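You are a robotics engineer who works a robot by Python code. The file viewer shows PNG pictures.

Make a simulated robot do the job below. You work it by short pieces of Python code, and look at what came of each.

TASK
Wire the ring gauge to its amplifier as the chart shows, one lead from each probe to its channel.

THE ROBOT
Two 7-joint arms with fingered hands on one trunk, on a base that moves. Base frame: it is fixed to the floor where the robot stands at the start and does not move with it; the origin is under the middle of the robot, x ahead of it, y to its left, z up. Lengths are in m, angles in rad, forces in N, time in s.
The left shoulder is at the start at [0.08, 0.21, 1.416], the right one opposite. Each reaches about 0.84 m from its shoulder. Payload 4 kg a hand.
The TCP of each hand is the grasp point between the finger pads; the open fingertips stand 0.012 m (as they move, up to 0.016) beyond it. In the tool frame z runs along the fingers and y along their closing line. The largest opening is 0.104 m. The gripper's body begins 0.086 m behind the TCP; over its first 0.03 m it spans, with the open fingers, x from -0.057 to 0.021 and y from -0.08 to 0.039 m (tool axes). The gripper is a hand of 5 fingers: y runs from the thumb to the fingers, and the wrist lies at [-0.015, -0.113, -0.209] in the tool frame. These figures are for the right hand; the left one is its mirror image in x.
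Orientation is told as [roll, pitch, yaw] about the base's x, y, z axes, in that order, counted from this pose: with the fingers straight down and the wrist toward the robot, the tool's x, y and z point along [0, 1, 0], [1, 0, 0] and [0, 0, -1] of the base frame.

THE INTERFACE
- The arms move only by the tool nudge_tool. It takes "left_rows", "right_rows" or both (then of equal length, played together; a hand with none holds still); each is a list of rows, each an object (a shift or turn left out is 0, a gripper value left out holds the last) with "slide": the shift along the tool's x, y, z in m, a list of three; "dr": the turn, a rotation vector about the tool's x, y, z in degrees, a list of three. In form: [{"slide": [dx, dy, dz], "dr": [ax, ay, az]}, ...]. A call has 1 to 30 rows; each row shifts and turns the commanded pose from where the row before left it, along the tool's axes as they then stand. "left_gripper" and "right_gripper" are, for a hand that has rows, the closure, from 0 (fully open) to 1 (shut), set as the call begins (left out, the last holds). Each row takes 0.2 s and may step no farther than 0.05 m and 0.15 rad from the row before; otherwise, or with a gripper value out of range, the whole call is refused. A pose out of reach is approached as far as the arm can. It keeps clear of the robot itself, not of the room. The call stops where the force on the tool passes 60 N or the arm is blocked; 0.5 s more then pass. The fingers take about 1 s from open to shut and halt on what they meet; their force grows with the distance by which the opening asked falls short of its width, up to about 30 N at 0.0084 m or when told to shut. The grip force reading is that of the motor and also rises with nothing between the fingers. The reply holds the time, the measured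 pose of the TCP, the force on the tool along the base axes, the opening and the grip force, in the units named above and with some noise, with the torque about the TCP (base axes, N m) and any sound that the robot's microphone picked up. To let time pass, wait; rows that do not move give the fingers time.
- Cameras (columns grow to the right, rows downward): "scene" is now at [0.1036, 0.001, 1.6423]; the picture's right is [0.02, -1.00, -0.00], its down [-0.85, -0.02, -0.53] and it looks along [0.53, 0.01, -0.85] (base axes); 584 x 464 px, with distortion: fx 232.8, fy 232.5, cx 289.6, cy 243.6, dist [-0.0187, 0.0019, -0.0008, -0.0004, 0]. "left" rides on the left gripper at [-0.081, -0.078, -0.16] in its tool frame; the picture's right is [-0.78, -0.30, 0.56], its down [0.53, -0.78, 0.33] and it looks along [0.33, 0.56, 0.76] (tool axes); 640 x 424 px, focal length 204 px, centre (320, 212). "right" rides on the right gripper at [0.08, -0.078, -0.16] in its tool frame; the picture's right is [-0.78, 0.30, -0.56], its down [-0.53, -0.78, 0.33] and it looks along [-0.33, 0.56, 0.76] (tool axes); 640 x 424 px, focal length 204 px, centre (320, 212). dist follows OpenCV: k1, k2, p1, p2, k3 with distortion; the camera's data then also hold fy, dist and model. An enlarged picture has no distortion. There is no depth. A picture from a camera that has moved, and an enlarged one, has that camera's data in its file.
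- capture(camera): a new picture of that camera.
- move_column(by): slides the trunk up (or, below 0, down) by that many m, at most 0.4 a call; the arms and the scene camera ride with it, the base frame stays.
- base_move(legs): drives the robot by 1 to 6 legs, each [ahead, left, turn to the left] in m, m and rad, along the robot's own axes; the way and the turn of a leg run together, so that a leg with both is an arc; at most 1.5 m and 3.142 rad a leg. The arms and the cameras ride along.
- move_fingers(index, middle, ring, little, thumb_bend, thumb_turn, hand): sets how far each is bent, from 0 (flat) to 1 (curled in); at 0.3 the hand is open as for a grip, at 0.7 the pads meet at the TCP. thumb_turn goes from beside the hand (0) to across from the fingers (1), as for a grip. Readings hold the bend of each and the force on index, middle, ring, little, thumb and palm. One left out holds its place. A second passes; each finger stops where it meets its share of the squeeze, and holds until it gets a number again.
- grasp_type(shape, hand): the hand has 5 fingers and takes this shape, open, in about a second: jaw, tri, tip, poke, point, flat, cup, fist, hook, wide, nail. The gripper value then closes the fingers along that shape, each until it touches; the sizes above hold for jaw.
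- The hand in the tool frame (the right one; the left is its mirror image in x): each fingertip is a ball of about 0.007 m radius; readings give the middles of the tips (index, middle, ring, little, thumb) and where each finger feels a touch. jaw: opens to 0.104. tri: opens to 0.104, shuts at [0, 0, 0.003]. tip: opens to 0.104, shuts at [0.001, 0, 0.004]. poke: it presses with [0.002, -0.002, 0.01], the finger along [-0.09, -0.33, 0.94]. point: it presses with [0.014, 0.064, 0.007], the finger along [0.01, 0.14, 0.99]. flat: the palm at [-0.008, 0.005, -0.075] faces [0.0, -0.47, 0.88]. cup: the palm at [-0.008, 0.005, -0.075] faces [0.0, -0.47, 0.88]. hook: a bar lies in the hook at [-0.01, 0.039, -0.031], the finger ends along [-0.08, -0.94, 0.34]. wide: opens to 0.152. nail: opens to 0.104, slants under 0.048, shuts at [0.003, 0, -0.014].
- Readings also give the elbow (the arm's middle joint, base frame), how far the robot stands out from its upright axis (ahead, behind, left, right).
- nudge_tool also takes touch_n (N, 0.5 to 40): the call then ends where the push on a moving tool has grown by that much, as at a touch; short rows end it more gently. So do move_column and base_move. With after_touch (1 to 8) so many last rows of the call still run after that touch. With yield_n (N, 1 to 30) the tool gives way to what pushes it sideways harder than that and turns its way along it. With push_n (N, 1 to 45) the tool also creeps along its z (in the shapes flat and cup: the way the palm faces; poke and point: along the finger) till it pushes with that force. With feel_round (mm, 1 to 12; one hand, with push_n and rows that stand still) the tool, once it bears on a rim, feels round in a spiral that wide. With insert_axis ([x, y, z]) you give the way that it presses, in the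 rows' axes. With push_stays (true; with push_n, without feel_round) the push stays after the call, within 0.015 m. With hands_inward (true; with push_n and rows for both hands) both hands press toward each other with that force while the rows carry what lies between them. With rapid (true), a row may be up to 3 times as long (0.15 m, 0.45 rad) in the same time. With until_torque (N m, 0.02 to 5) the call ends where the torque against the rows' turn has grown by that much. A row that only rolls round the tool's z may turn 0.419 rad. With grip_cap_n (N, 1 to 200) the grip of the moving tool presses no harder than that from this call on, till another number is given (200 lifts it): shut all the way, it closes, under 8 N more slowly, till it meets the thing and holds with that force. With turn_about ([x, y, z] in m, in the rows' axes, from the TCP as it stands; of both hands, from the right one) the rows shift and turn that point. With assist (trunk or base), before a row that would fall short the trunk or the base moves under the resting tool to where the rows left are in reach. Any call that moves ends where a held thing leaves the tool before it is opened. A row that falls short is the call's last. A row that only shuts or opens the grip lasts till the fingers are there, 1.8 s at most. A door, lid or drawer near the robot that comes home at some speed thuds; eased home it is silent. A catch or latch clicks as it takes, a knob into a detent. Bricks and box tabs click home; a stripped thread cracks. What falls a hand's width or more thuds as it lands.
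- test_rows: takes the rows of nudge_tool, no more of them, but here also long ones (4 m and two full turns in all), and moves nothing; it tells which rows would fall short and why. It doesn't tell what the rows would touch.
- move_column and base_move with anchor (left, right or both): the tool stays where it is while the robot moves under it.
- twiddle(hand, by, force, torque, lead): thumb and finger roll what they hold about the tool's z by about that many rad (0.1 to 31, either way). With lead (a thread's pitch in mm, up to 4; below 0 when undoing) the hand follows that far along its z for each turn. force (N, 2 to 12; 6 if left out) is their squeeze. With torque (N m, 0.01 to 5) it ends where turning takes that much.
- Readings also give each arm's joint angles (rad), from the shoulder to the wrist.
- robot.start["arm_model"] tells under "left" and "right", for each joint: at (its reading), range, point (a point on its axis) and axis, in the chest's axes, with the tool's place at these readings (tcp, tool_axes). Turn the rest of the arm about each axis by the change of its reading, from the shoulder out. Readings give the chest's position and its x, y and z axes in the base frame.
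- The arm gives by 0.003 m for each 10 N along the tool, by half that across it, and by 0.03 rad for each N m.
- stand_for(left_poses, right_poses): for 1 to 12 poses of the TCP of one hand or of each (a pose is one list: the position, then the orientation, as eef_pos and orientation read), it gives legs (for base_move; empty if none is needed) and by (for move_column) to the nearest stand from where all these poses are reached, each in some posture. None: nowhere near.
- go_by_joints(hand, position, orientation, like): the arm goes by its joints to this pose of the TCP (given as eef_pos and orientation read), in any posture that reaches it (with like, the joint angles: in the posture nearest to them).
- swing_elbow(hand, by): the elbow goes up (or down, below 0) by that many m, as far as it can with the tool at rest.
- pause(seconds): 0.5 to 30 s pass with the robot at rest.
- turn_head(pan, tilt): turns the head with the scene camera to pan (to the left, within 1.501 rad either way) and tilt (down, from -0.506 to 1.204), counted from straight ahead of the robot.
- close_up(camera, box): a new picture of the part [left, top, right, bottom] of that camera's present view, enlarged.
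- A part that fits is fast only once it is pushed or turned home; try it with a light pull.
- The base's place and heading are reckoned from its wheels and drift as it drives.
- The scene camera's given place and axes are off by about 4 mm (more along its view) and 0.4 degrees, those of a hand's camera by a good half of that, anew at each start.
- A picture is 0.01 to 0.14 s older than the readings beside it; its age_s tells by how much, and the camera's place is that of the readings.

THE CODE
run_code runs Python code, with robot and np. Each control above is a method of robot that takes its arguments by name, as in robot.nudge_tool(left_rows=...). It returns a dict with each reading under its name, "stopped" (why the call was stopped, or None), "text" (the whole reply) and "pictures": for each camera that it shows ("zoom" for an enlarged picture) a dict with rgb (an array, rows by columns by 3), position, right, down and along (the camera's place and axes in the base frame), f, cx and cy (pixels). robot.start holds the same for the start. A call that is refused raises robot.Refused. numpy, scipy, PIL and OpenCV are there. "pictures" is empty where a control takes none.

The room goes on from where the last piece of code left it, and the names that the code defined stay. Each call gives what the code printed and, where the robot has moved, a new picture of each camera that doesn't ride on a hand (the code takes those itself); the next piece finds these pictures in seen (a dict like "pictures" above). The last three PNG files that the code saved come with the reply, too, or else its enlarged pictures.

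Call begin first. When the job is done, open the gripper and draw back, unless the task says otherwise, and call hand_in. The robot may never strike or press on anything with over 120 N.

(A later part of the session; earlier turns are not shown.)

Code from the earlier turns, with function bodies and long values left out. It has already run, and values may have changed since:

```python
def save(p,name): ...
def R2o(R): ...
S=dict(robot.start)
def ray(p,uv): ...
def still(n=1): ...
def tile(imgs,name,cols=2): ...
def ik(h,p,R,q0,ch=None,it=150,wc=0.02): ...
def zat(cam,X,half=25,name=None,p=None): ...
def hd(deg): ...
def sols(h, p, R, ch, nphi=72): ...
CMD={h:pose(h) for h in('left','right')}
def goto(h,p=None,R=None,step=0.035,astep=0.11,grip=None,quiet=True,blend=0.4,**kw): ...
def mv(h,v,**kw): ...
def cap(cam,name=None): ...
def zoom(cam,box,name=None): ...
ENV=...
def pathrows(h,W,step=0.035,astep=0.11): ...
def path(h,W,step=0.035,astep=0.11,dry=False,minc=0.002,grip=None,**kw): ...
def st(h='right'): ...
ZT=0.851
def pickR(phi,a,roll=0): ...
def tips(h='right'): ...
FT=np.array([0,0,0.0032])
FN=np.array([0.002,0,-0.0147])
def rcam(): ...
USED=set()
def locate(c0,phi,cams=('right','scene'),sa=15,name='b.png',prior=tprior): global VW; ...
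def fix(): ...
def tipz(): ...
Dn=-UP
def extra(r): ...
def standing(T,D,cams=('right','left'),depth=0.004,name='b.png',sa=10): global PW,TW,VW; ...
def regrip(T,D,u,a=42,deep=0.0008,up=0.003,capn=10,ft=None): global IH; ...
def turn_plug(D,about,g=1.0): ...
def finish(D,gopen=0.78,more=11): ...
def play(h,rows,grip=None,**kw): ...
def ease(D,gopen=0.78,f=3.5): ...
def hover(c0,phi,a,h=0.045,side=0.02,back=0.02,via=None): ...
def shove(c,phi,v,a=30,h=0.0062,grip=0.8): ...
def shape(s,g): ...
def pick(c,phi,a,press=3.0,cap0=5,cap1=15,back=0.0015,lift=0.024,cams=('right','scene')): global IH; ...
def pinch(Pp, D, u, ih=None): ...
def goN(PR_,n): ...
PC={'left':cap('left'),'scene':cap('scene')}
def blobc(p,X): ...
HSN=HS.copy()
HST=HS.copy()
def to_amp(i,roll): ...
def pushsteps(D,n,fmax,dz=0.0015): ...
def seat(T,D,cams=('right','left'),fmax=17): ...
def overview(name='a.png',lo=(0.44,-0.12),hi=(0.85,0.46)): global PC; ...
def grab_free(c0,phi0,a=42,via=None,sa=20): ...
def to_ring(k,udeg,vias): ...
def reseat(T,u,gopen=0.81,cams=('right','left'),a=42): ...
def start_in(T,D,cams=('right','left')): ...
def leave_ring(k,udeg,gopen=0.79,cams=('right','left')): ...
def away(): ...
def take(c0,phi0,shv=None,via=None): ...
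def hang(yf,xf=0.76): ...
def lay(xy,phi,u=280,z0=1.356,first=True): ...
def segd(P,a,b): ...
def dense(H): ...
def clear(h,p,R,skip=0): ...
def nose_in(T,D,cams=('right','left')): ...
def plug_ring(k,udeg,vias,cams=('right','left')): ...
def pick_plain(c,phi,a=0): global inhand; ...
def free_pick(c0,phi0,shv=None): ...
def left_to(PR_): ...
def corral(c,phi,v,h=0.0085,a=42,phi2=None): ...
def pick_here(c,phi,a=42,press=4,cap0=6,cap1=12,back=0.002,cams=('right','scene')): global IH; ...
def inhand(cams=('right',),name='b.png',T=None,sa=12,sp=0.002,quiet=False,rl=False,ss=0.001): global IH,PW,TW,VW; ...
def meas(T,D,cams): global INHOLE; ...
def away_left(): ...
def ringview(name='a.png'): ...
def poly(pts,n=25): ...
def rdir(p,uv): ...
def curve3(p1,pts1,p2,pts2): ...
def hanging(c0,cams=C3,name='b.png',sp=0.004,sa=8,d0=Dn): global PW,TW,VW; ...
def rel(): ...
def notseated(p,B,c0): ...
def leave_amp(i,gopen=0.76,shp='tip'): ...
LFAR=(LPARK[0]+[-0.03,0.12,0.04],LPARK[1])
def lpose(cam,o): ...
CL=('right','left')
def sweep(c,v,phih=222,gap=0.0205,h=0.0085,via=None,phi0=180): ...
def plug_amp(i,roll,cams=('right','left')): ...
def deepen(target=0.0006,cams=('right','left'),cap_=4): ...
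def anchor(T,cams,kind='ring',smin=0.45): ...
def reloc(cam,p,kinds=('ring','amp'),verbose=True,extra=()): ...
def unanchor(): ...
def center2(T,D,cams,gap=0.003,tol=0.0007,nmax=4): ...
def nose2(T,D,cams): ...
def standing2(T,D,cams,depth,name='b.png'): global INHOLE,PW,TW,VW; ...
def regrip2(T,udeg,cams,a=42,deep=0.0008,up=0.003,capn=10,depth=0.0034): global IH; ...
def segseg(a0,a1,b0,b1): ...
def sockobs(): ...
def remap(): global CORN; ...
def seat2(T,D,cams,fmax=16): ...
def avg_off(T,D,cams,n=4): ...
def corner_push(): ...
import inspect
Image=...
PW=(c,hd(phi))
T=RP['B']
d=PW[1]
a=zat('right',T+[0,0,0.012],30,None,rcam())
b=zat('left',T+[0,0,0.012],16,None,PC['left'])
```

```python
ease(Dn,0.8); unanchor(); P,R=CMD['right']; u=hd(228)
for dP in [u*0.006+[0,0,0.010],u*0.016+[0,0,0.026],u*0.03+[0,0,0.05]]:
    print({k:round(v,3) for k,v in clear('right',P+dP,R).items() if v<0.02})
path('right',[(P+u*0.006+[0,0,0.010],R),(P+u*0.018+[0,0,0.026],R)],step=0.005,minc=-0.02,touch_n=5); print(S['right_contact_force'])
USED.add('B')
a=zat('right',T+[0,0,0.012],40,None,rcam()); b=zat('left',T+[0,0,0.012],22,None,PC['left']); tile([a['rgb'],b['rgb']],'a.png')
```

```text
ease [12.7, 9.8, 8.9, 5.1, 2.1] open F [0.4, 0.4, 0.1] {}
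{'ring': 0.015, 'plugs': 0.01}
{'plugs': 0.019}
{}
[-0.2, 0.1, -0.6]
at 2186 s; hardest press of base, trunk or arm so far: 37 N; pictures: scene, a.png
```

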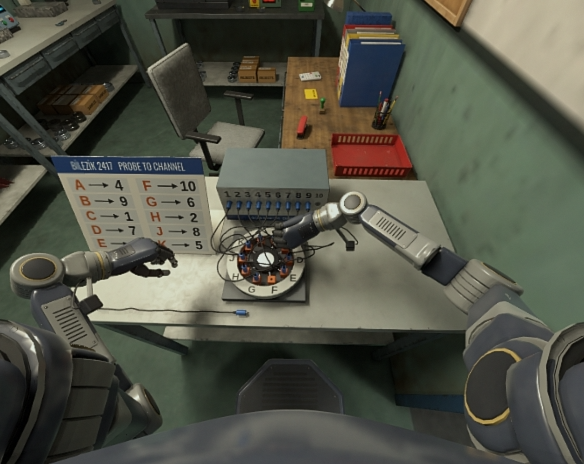

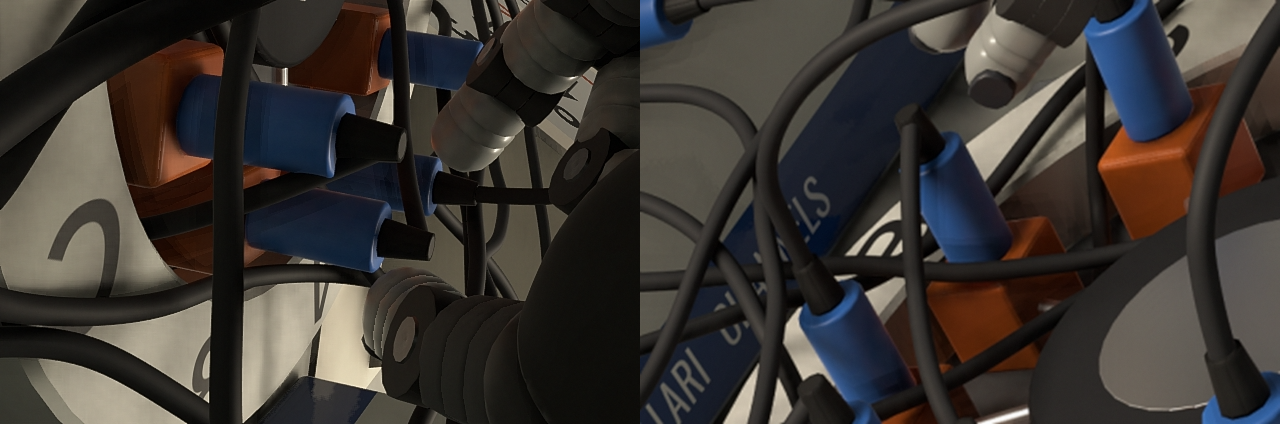

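```python
P,R=CMD['right']
path('right',[(P+u*0.015+[0,0,0.035],R),(P+u*0.03+[0,-0.01,0.09],R)],step=0.01,minc=-0.02); print(S['right_contact_force'])
path('right',[([0.60,0.08,1.10],[0,0,1.4])],step=0.03); st()
left_to(LFAR)
PC['scene']=cap('scene')
a=zoom('scene',[190,185,370,328],'a.png'); b=zoom('scene',[40,240,260,345],'b.png'); save(PC['left'],'c.png')
```

```text
[-0.4, -0.2, 0.0]
right p=[0.5999 0.0786 1.1019] o=[ 0.001 -0.001  1.394] F=[0.3, 0.1, -0.7] M=[-0.01, 0.0, 0.01] gap=0.0222 gf=0.1 ff=[0.1, 0.1, 0.1, 0.1, 0.0, 0.0] t=2191.0 
   q [1.004, 1.651, -1.545, 1.859, 2.026, -1.03, -0.649] elbow [0.4058, -0.2727, 1.3113]
at 2193 s; hardest press of base, trunk or arm so far: 37 N; pictures: scene, a.png, b.png, c.png
```

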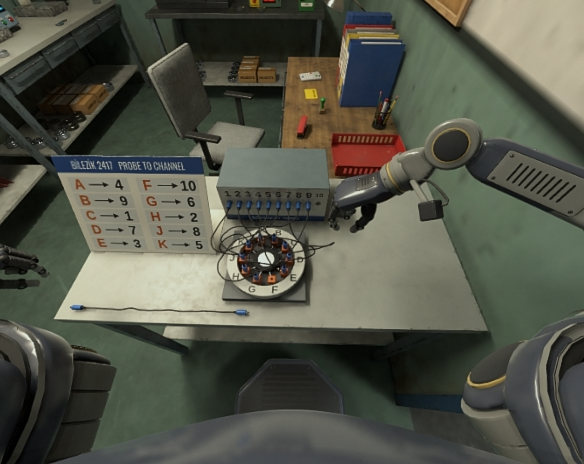

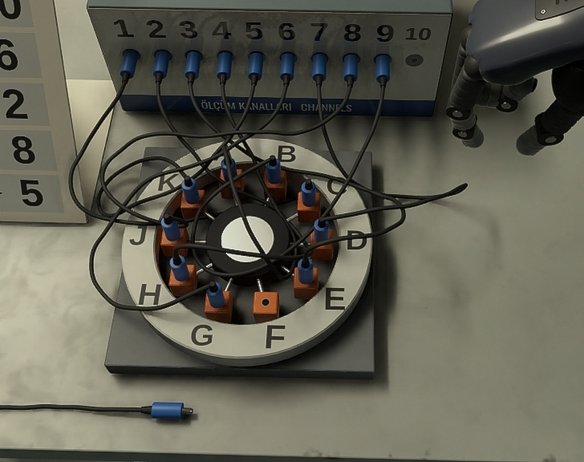

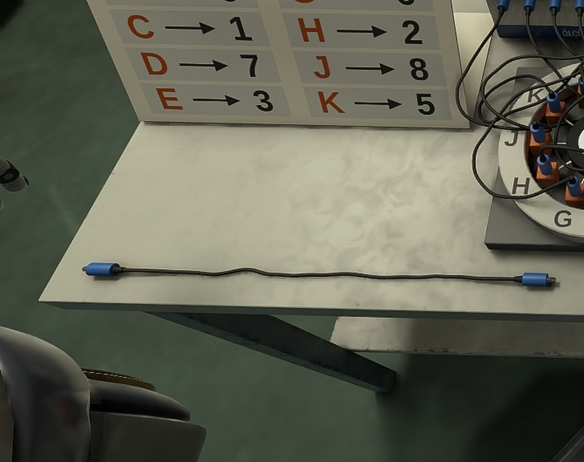

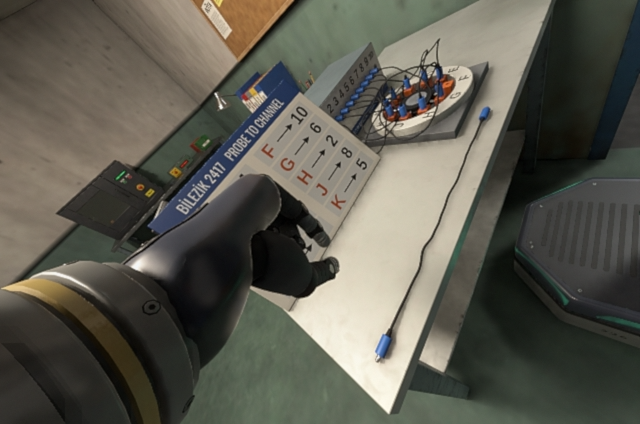

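```python
c,phi=locate(np.array([0.483,0.339,ZT+0.007]),270,cams=('scene',),sa=10,name='a.png')
c2,phi2=locate(np.array([0.49,0.80,ZT+0.007]),90,cams=('scene','left'),sa=10,name='b.png')
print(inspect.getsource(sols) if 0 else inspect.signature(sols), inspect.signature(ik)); print({k:S[k] for k in S if 'stand' in k or 'chest' in k or 'base' in k})
def testpose(p,R,via=None):
    W=(via or [])+[(p+[0,0,0.08],R),(p,R)]
    rows,cl=pathrows('right',W,0.15,0.45)
    t=robot.test_rows(right_rows=rows[:30])['text']
    return t[:300],{k:round(v,3) for k,v in cl.items() if v<0.03}
for roll in [0,-15,-25]:
    R=pickR(90,0,roll); print(roll,R2o(R),testpose(c-R@FN,R))
for y in [0.28,0.2,0.1]:
  for roll in [0,-15]:
    R=pickR(90,26,roll); print(y,roll,testpose(np.array([0.482,y,c[2]])-R@FN,R))
```

```text
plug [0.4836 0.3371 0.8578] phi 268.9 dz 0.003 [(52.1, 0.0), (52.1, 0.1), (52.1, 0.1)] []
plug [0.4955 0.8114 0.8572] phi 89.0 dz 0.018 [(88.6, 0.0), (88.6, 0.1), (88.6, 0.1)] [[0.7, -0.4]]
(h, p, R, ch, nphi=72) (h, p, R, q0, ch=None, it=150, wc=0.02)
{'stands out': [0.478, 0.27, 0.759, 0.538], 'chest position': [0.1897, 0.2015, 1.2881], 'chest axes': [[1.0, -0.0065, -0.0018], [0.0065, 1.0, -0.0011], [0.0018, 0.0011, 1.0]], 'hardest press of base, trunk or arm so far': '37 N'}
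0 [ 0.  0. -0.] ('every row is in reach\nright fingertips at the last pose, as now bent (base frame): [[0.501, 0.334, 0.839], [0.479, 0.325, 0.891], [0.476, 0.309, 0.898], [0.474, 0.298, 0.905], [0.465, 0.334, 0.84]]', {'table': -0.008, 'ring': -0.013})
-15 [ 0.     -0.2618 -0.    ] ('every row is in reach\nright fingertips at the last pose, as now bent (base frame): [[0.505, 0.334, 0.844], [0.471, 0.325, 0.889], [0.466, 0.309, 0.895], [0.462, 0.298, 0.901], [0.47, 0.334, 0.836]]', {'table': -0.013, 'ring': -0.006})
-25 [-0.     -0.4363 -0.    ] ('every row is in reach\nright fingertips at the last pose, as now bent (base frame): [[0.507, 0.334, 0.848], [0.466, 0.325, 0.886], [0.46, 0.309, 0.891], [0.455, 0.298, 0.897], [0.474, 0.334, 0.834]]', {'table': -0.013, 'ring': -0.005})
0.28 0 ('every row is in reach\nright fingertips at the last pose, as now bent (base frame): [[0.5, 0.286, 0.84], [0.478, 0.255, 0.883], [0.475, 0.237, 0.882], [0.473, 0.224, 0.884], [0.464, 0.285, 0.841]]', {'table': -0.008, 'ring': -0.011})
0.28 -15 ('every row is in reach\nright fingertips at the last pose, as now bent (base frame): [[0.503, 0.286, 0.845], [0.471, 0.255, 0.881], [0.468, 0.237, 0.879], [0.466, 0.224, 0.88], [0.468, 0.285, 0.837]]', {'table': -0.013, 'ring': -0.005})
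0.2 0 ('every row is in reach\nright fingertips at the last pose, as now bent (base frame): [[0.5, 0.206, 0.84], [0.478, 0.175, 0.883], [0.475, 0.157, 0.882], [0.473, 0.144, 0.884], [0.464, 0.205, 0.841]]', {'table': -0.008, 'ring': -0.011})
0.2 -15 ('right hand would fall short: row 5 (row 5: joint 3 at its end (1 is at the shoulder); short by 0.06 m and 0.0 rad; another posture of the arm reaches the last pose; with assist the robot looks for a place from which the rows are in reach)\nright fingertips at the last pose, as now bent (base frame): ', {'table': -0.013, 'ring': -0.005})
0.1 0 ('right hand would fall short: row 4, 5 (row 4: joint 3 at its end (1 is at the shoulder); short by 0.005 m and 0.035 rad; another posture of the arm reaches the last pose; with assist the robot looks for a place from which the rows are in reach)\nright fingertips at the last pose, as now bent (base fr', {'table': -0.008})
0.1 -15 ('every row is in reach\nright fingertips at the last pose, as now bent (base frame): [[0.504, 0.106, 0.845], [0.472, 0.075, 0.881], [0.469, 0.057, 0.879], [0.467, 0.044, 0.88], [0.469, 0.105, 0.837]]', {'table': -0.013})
at 2193 s; hardest press of base, trunk or arm so far: 37 N; pictures: scene, a.png, b.png
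```

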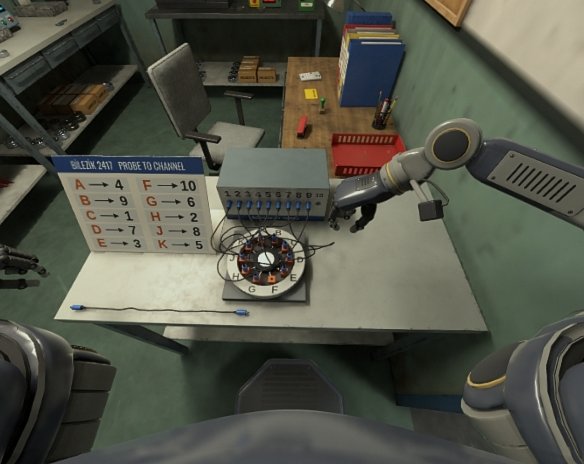

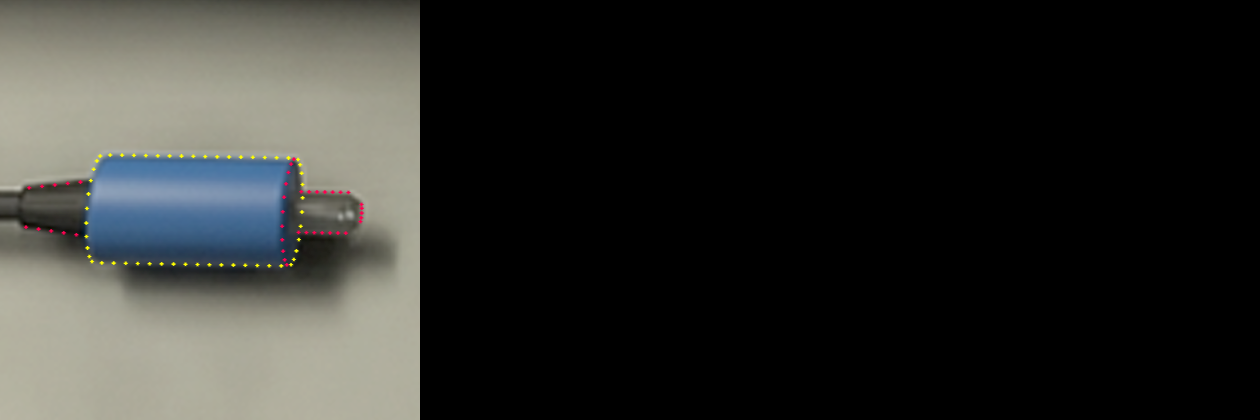

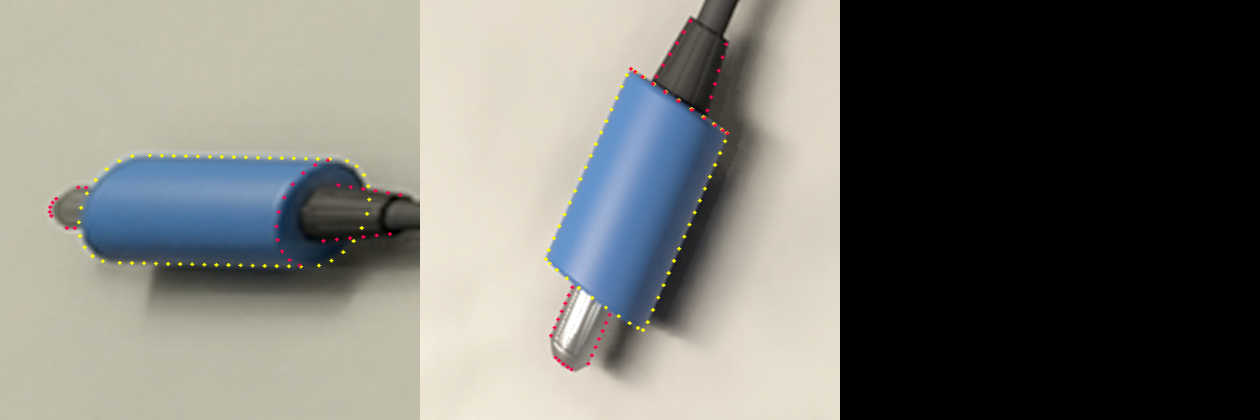

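```python
shape('nail',0.76); print(tips(),S['right_finger_gap'])
for a_ in [0,-15,15]:
  for roll in [0,-8,-15]:
    R=pickR(90,a_,roll); print(a_,roll,{k:round(v,4) for k,v in clear('right',c-R@FN,R).items() if v<0.03})
for y in [0.28,0.22,0.16,0.12]:
  for roll in [0,-8]:
    R=pickR(90,26,roll); print(y,roll,{k:round(v,4) for k,v in clear('right',np.array([0.480,y,c[2]])-R@FN,R).items() if v<0.03})
print(HSN)
```

```text
(array([ 0.0017,  0.0201, -0.0141]), array([ 0.0016, -0.0198, -0.0148])) 0.0254
0 0 {'table': 0.0001, 'ring': -0.012}
0 -8 {'table': -0.0032, 'ring': -0.008}
0 -15 {'table': -0.0079, 'ring': -0.0032}
-15 0 {'table': 0.0001, 'ring': -0.012}
-15 -8 {'table': -0.0034, 'ring': -0.0099}
-15 -15 {'table': -0.008, 'ring': -0.0052}
15 0 {'table': 0.0001, 'ring': -0.012}
15 -8 {'table': -0.0034, 'ring': -0.0084}
15 -15 {'table': -0.008, 'ring': -0.0036}
0.28 0 {'table': 0.0001, 'ring': -0.012}
0.28 -8 {'table': -0.0029, 'ring': -0.0102}
0.22 0 {'table': 0.0001, 'ring': -0.012}
0.22 -8 {'table': -0.0029, 'ring': -0.0102}
0.16 0 {'table': 0.0001, 'ring': -0.0016}
0.16 -8 {'table': -0.0029, 'ring': -0.0004}
0.12 0 {'table': 0.0001}
0.12 -8 {'table': -0.0029}
[[ 0.002   0.013  -0.0145  0.007 ]
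 [ 0.002  -0.014  -0.015   0.008 ]
 [ 0.003   0.033  -0.022   0.009 ]
 [ 0.005   0.045  -0.05    0.012 ]
 [ 0.002  -0.038  -0.019   0.01  ]
 [ 0.     -0.035  -0.05    0.022 ]
 [-0.01    0.     -0.045   0.01  ]
 [-0.03    0.     -0.055   0.012 ]
 [-0.04    0.005  -0.065   0.012 ]
 [-0.045   0.015  -0.08    0.014 ]
 [-0.035  -0.02   -0.1     0.025 ]
 [ 0.     -0.02   -0.1     0.025 ]
 [-0.015  -0.06   -0.14    0.042 ]
 [-0.015  -0.113  -0.209   0.055 ]
 [ 0.08   -0.078  -0.16    0.028 ]
 [ 0.04   -0.09   -0.18    0.015 ]]
at 2197 s; hardest press of base, trunk or arm so far: 37 N; pictures: scene
```

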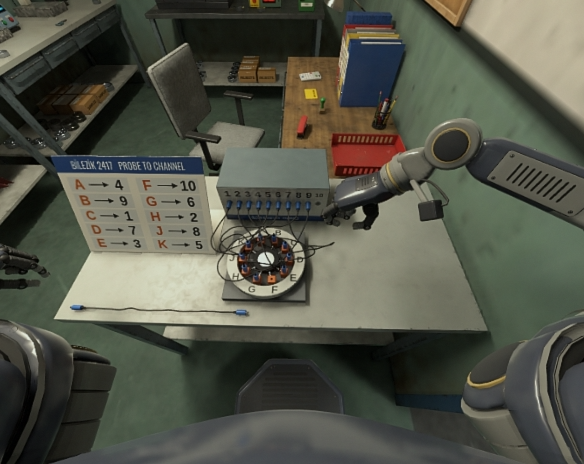

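```python
shape('tip',0.79); print(tips(),S['right_finger_gap']); print(ENV); print(HST)
for roll in [0,-5,-10]:
    R=pickR(90,0,roll); p=c-R@FT; P=p+HST[:,:3]@R.T
    print(roll,{k:round(v,4) for k,v in clear('right',p,R).items() if v<0.03}); print(np.c_[P[:4]-[0,0,ZT],HST[:4,3]].round(4))
z=zoom('scene',[215,280,315,330],'a.png')
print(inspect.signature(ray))
```

```text
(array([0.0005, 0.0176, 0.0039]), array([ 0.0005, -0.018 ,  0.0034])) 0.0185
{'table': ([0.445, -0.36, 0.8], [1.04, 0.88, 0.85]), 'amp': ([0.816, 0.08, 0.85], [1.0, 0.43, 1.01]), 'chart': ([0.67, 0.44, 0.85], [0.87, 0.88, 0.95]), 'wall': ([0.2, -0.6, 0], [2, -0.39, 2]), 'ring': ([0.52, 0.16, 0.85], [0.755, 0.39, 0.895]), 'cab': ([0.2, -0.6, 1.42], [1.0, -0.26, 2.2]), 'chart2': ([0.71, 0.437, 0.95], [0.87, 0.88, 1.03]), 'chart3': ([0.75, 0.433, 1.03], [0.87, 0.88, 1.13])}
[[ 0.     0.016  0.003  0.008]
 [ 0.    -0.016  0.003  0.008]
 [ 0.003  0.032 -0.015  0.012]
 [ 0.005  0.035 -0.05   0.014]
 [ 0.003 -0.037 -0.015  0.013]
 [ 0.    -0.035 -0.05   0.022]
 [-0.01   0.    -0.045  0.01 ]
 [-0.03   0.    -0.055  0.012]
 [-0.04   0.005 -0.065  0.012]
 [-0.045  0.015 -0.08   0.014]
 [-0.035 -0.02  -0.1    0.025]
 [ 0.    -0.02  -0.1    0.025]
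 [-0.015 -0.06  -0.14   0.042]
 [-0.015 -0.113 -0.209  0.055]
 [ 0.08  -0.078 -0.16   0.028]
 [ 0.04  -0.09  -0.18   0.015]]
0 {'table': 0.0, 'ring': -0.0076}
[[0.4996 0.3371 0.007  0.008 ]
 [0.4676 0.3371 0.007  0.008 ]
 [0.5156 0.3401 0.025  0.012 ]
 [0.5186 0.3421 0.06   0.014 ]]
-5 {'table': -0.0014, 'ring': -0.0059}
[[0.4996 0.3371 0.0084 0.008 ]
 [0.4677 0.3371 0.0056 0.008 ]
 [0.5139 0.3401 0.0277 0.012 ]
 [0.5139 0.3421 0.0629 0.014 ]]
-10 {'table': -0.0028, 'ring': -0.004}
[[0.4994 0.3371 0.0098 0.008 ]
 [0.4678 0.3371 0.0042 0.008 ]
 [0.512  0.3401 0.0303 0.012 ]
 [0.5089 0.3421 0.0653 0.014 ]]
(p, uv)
at 2200 s; hardest press of base, trunk or arm so far: 37 N; pictures: scene, a.png
```

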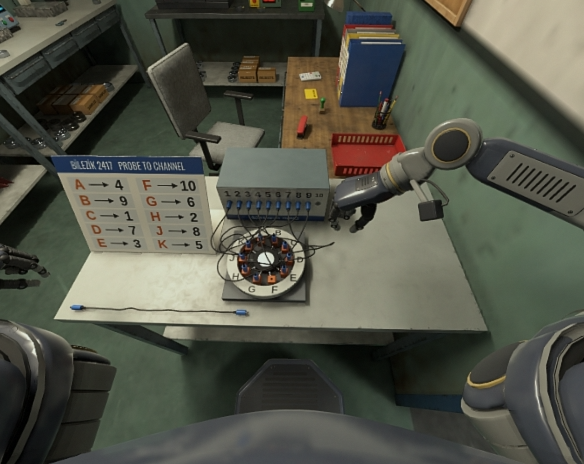

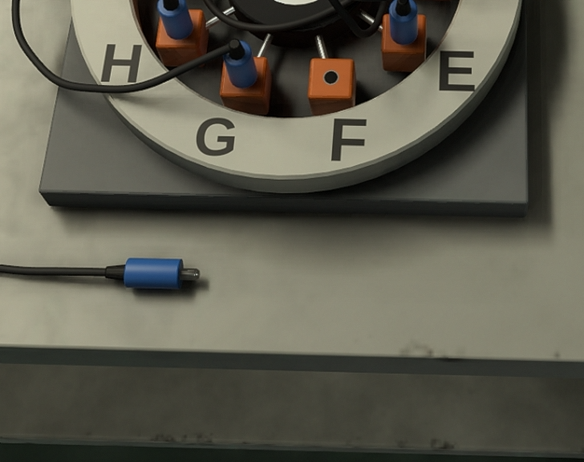

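```python
def onz(p,uv,z):
    o,d=ray(p,uv); return o+d*(z-o[2])/d[2]
print(onz(z,(50,207),ZT),onz(z,(527,215),ZT),onz(z,(40,191),ZT+0.015),onz(z,(527,203),ZT+0.015),onz(z,(150,349),ZT),onz(z,(520,360),ZT))
R=pickR(90,0); p=c-R@FT
path('right',[([0.54,0.15,1.05],[0,0,0.6]),(p+[0.01,-0.04,0.13],R),(p+[-0.012,0,0.045],R)],step=0.025); st()
c,phi=locate(c,269,name='a.png',sa=8); b=cap('right'); save(b,'b.png')
```

```text
[0.5187 0.3941 0.851 ] [0.5143 0.1552 0.851 ] [0.5217 0.3959 0.866 ] [0.5153 0.156  0.866 ] [0.4496 0.3362 0.851 ] [0.4444 0.1612 0.851 ]
right p=[0.4726 0.3348 0.9058] o=[0.    0.    0.002] F=[0.2, 0.2, -0.2] M=[-0.01, -0.01, -0.02] gap=0.0203 gf=0.1 ff=[0.0, 0.0, 0.0, 0.0, 0.1, 0.1] t=2204.2 
   q [-0.405, 1.171, -1.854, 1.632, 0.602, -1.7, 2.168] elbow [0.5306, 0.0808, 1.1751]
plug [0.4842 0.3374 0.8577] phi 268.1 dz 0.013 [(50.6, 0.0), (50.6, 0.8), (50.5, 0.8)] [[-0.2, -0.2]]
at 2204 s; hardest press of base, trunk or arm so far: 37 N; pictures: scene, a.png, b.png
```

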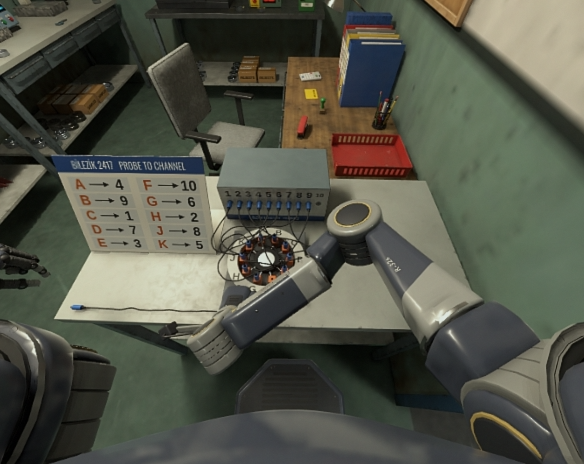

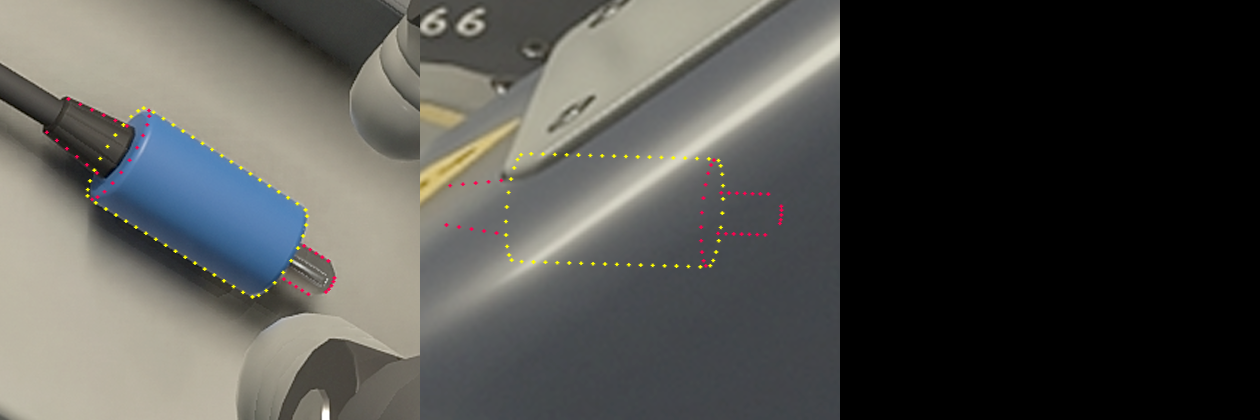

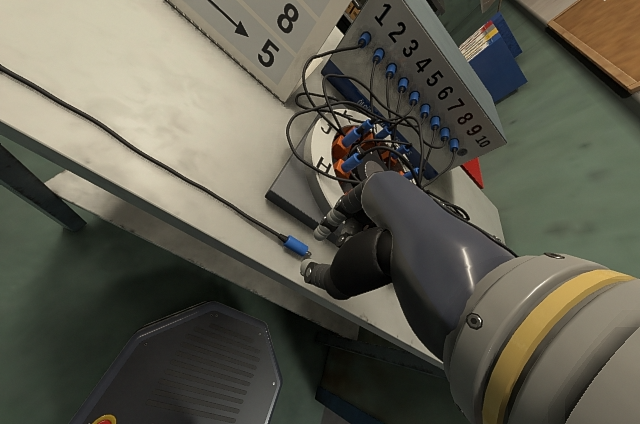

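```python
R=pickR(88.5,0); tgt=np.array([c[0]-0.0012,c[1],ZT+0.0065])-R@FT
fix(); goto('right',tgt+[0,0,0.018],R,step=0.008,blend=0,touch_n=4); play('right',still(1)); fix()
e=tgt+[0,0,0.018]-CMD['right'][0]; print(e); mv('right',e*[0.8,0.8,0]+[0,0,e[2]-0.008],step=0.004,blend=0,touch_n=3)
r=mv('right',[0,0,-0.014],step=0.0015,touch_n=2.5,blend=0)
print('down',S['right_contact_force'],S['right_finger forces'],tipz()[0])
PC['left']=cap('left'); a=zat('right',c,45,None,rcam()); b=zat('left',c+[0.01,0,0.015],18,None,PC['left']); tile([a['rgb'],b['rgb']],'a.png')
```

```text
[ 0.0013 -0.0004  0.001 ]
STOPPED: stopped in row 10 (right hand): the force on the tool changed by as much as was asked; the commanded pose now lies on the row's line, as far along as the tool got
down [-0.2, -0.1, 0.5] [0.7, 0.0, 0.0, 0.0, 0.0, 0.0] [6.7, 7.7]
at 2210 s; hardest press of base, trunk or arm so far: 37 N; pictures: scene, a.png
```

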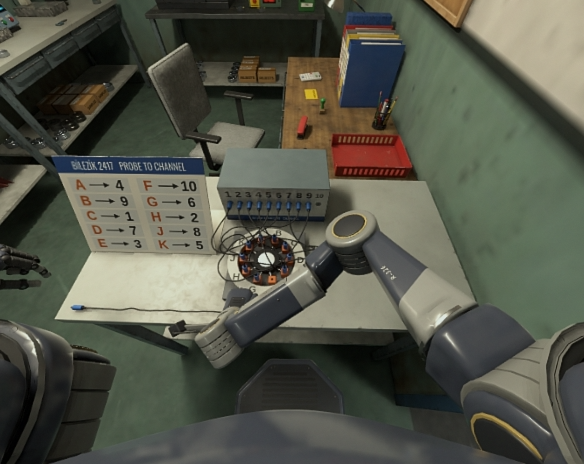

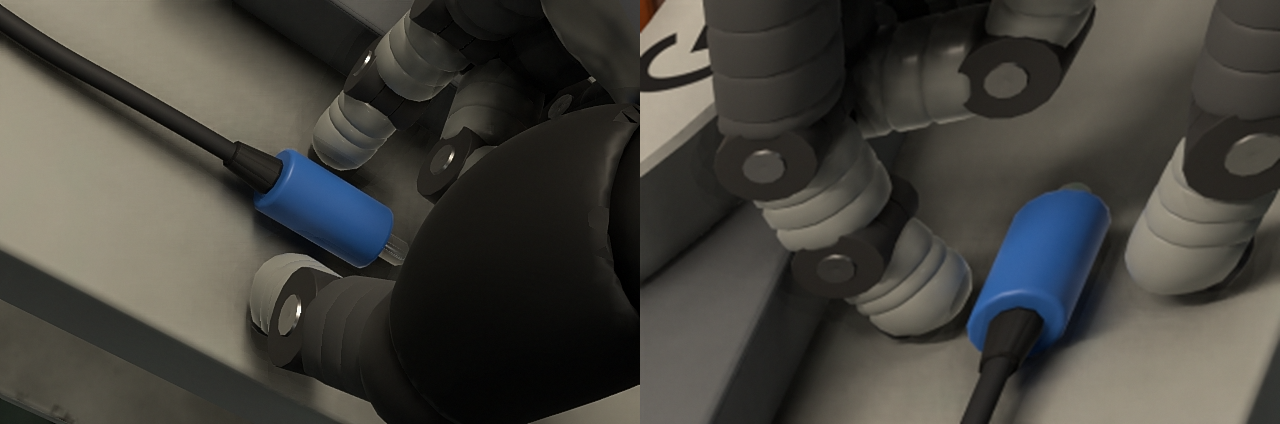

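```python
for i in range(3):
    if S['right_contact_force'][2]>3: break
    r=mv('right',[0,0,-0.001],blend=0)
print('down',S['right_contact_force'],S['right_finger forces'],tipz()[0])
r=play('right',still(3),grip=1.0,grip_cap_n=5); print('shut',S['right_contact_force'],S['right_finger forces'],S['right_finger_gap'])
r=mv('right',[-0.001,0,0.012],step=0.004,blend=0); print(S['right_finger forces'],S['right_finger_gap'])
if S['right_finger_gap']>0.004:
    r=mv('right',[-0.003,0,0.03],step=0.008,blend=0); play('right',still(2),grip=1.0,grip_cap_n=9); print(S['right_finger forces'],S['right_finger_gap'])
fix(); P,R=CMD['right']; a=zat('right',P,45,None,rcam()); b=zat('left',P,18,None,PC['left']); tile([a['rgb'],b['rgb']],'a.png')
W=[([0.478,0.15,P[2]],R),([0.48,-0.05,P[2]],R),([0.485,-0.16,P[2]],R)]
print(path('right',W,dry=True))
```

```text
down [0.3, 0.0, 3.3] [3.0, 0.0, 0.0, 0.0, 0.1, 0.0] [6.3, 7.1]
shut [1.3, -0.6, 3.0] [7.0, 0.0, 0.1, 0.0, 4.5, 0.1] 0.0087
[4.9, 0.0, 0.0, 0.0, 4.7, 0.1] 0.0065
[8.4, 0.0, 0.0, 0.0, 8.1, 0.1] 0.0065
every row is in reach {'table': 0.042, 'chart': 0.171, 'wall': 0.162, 'ring': 0.013, 'cab': 0.265, 'chart2': 0.205, 'chart3': 0.252, 'amp': 0.285, 'plugs': 0.042}
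True
at 2215 s; hardest press of base, trunk or arm so far: 37 N; pictures: scene, a.png
```

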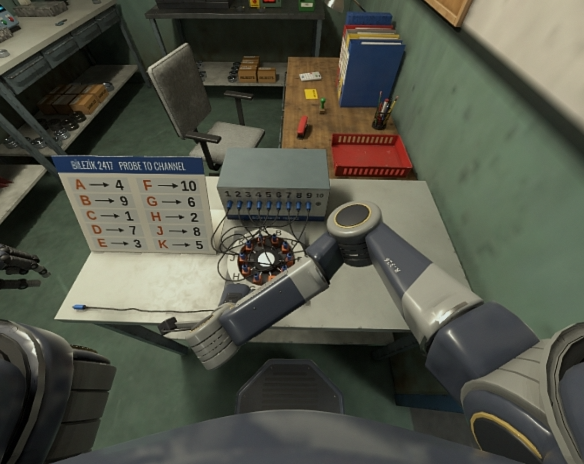

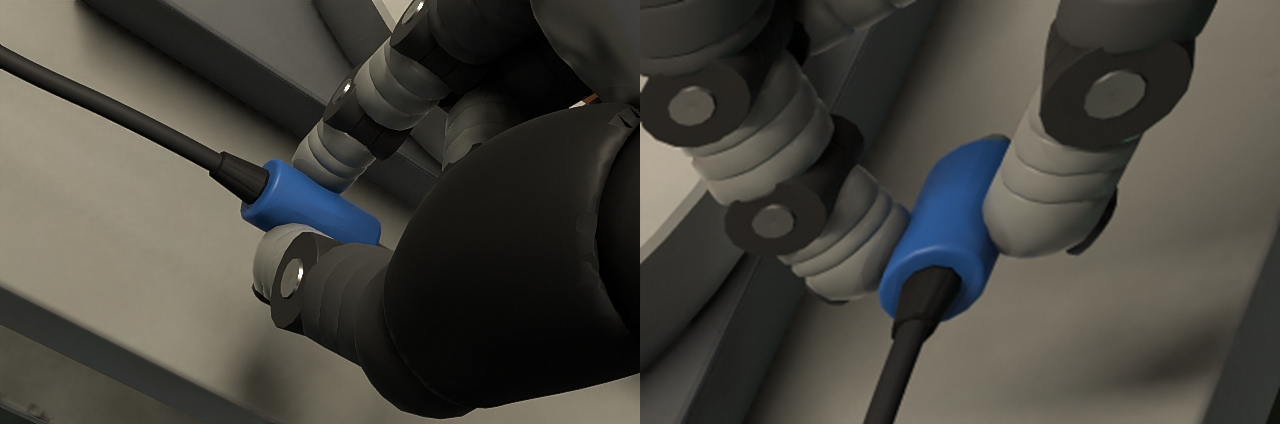

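```python
for w in [([0.48,0.2,P[2]],R),([0.483,0.08,P[2]],R),([0.487,-0.03,P[2]],R)]:
    path('right',[w],step=0.014); print(S['right_elbow'],S['right_contact_force'],S['right_finger_gap'])
st(); a=zoom('scene',[130,230,420,345],'a.png')
```

```text
[0.5461, -0.0375, 1.1944] [0.2, 0.9, -0.8] 0.0065
[0.5335, -0.1435, 1.2508] [0.1, -0.2, -1.2] 0.0065
[0.2334, -0.2978, 1.2026] [0.1, 0.4, 0.0] 0.0067
right p=[ 0.4875 -0.0305  0.8997] o=[ 0.004 -0.002 -0.023] F=[0.1, 0.4, 0.0] M=[0.03, 0.0, 0.03] gap=0.0067 gf=8.8 ff=[8.3, 0.0, 0.0, 0.0, 8.1, 0.0] t=2222.4 
   q [1.639, 1.208, -2.552, 2.283, -0.098, -0.965, 1.386] elbow [0.2334, -0.2978, 1.2026]
at 2223 s; hardest press of base, trunk or arm so far: 37 N; pictures: scene, a.png
```

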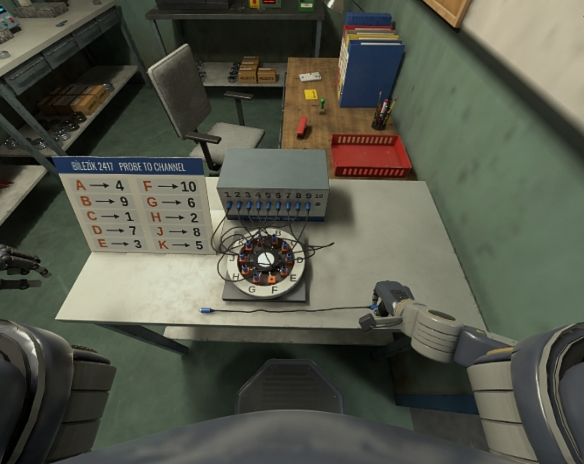

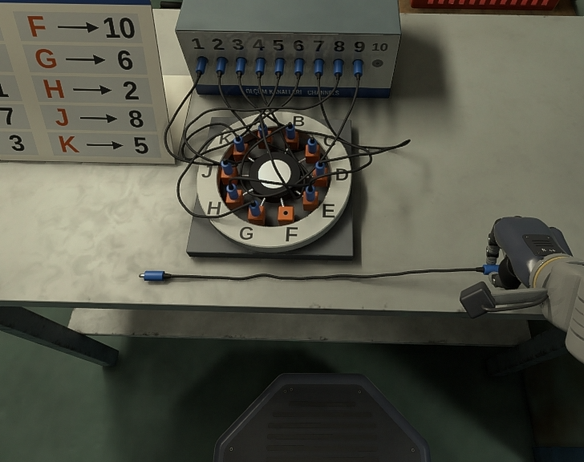

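```python
fix(); P,R=CMD['right']
Rs=[pickR(90-k,0) for k in (0,25,50,72)]
W=[([0.495,0.0,0.90],Rs[0]),([0.51,0.01,0.90],Rs[1]),([0.525,0.015,0.895],Rs[2]),([0.535,0.015,0.885],Rs[3])]
print(path('right',W,dry=True))
for w in W:
    path('right',[w],step=0.012,astep=0.06); print(S['right_elbow'],S['right_contact_force'],S['right_finger_gap'])
    if S['right_elbow'][1]<-0.305: break
st(); a=zoom('scene',[180,230,420,345],'a.png')
```

```text
every row is in reach {'table': 0.024, 'chart': 0.321, 'wall': 0.292, 'ring': 0.096, 'cab': 0.324, 'chart2': 0.318, 'chart3': 0.33, 'amp': 0.201, 'plugs': 0.12}
True
[0.259, -0.2819, 1.1666] [-0.7, -0.4, -0.5] 0.0067
[0.2652, -0.2258, 1.0793] [-0.5, 0.1, -0.2] 0.0067
[0.27, -0.1373, 1.018] [1.1, 0.0, -0.6] 0.0067
[0.2553, -0.0458, 0.9936] [0.3, 0.0, -0.6] 0.0066
right p=[0.5359 0.0159 0.8858] o=[ 0.    -0.002 -1.256] F=[0.3, 0.0, -0.6] M=[0.0, 0.03, 0.0] gap=0.0066 gf=8.7 ff=[7.9, 0.1, 0.1, 0.0, 7.9, 0.0] t=2230.3 
   q [1.374, 0.079, -1.962, 1.881, -0.599, -1.967, 1.628] elbow [0.2553, -0.0458, 0.9936]
at 2230 s; hardest press of base, trunk or arm so far: 37 N; pictures: scene, a.png
```

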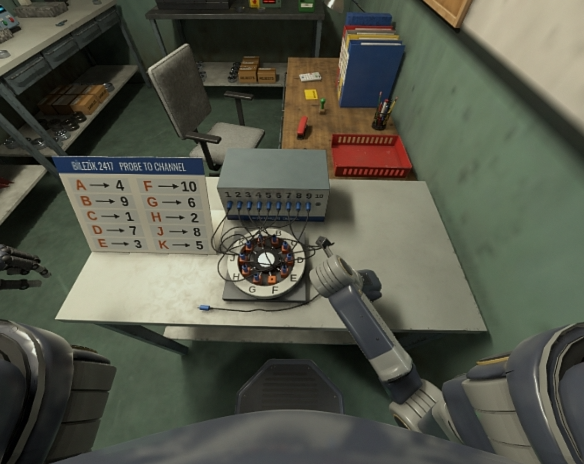

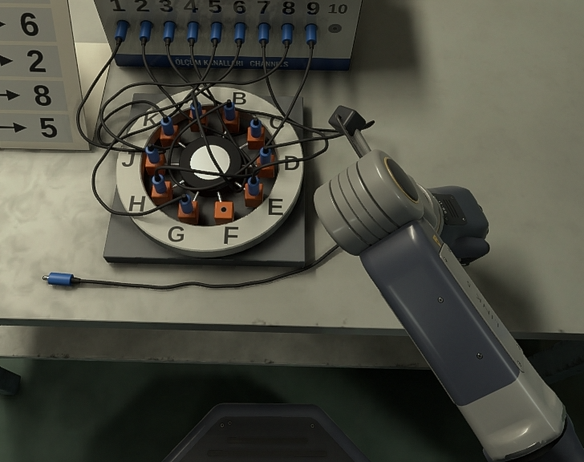

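```python
r=mv('right',[0,0,-0.016],step=0.004,blend=0); r=mv('right',[0,0,-0.014],step=0.0015,touch_n=2,blend=0); print(S['right_contact_force'],tipz()[0])
r=play('right',still(3),grip=0.78); fix(); P,R=CMD['right']
mv('right',[0,0,0.05],step=0.006); st()
cN,phiN=locate(np.array([P[0],P[1],ZT+0.007]),198,cams=('right',),name='a.png',sa=20); save(cap('right'),'b.png')
```

```text
STOPPED: stopped in row 7 (right hand): the force on the tool changed by as much as was asked; the commanded pose now lies on the row's line, as far along as the tool got
[0.0, 1.0, 1.5] [7.4, 8.0]
right p=[0.5351 0.015  0.9149] o=[ 0.002 -0.002 -1.256] F=[-0.3, -0.9, -0.5] M=[0.0, -0.03, -0.01] gap=0.0201 gf=0.0 ff=[0.1, 0.1, 0.1, 0.1, 0.0, 0.1] t=2238.4 
   q [1.358, -0.042, -1.866, 1.95, -0.745, -1.979, 1.457] elbow [0.2469, -0.0081, 0.9913]
plug [0.5157 0.0067 0.8578] phi 130.6 dz 0.003 [(8.9, 0.0), (4.4, 148.1), (4.4, 148.1)] []
at 2240 s; hardest press of base, trunk or arm so far: 37 N; pictures: scene, a.png, b.png
```

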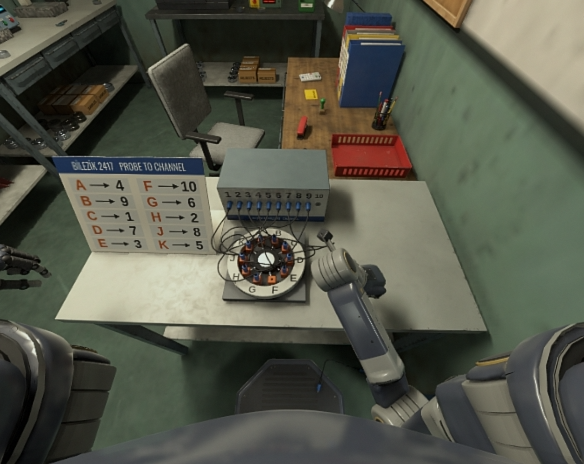

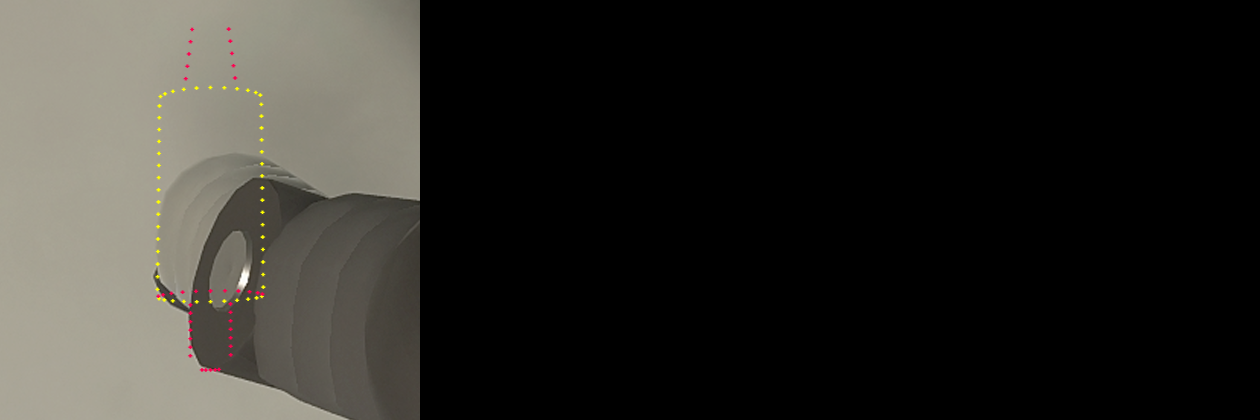

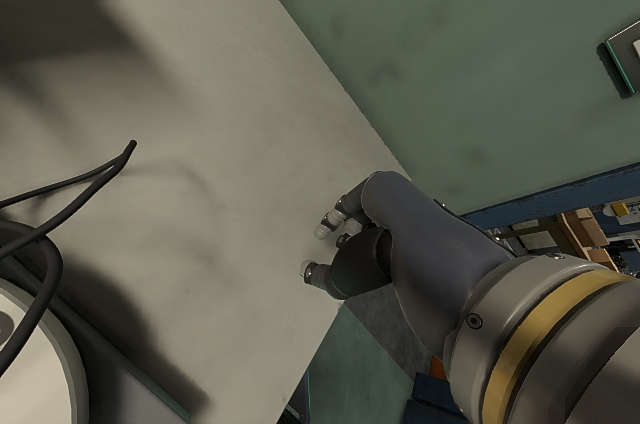

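```python
p=cap('scene'); Image.fromarray(p['rgb']).resize((1168,928)).save('a.png'); z=zoom('scene',[220,300,400,430],'b.png'); PC['left']=cap('left'); Image.fromarray(PC['left']['rgb']).resize((1280,848)).save('c.png')
```

```text
at 2240 s; hardest press of base, trunk or arm so far: 37 N; pictures: a.png, b.png, c.png
```

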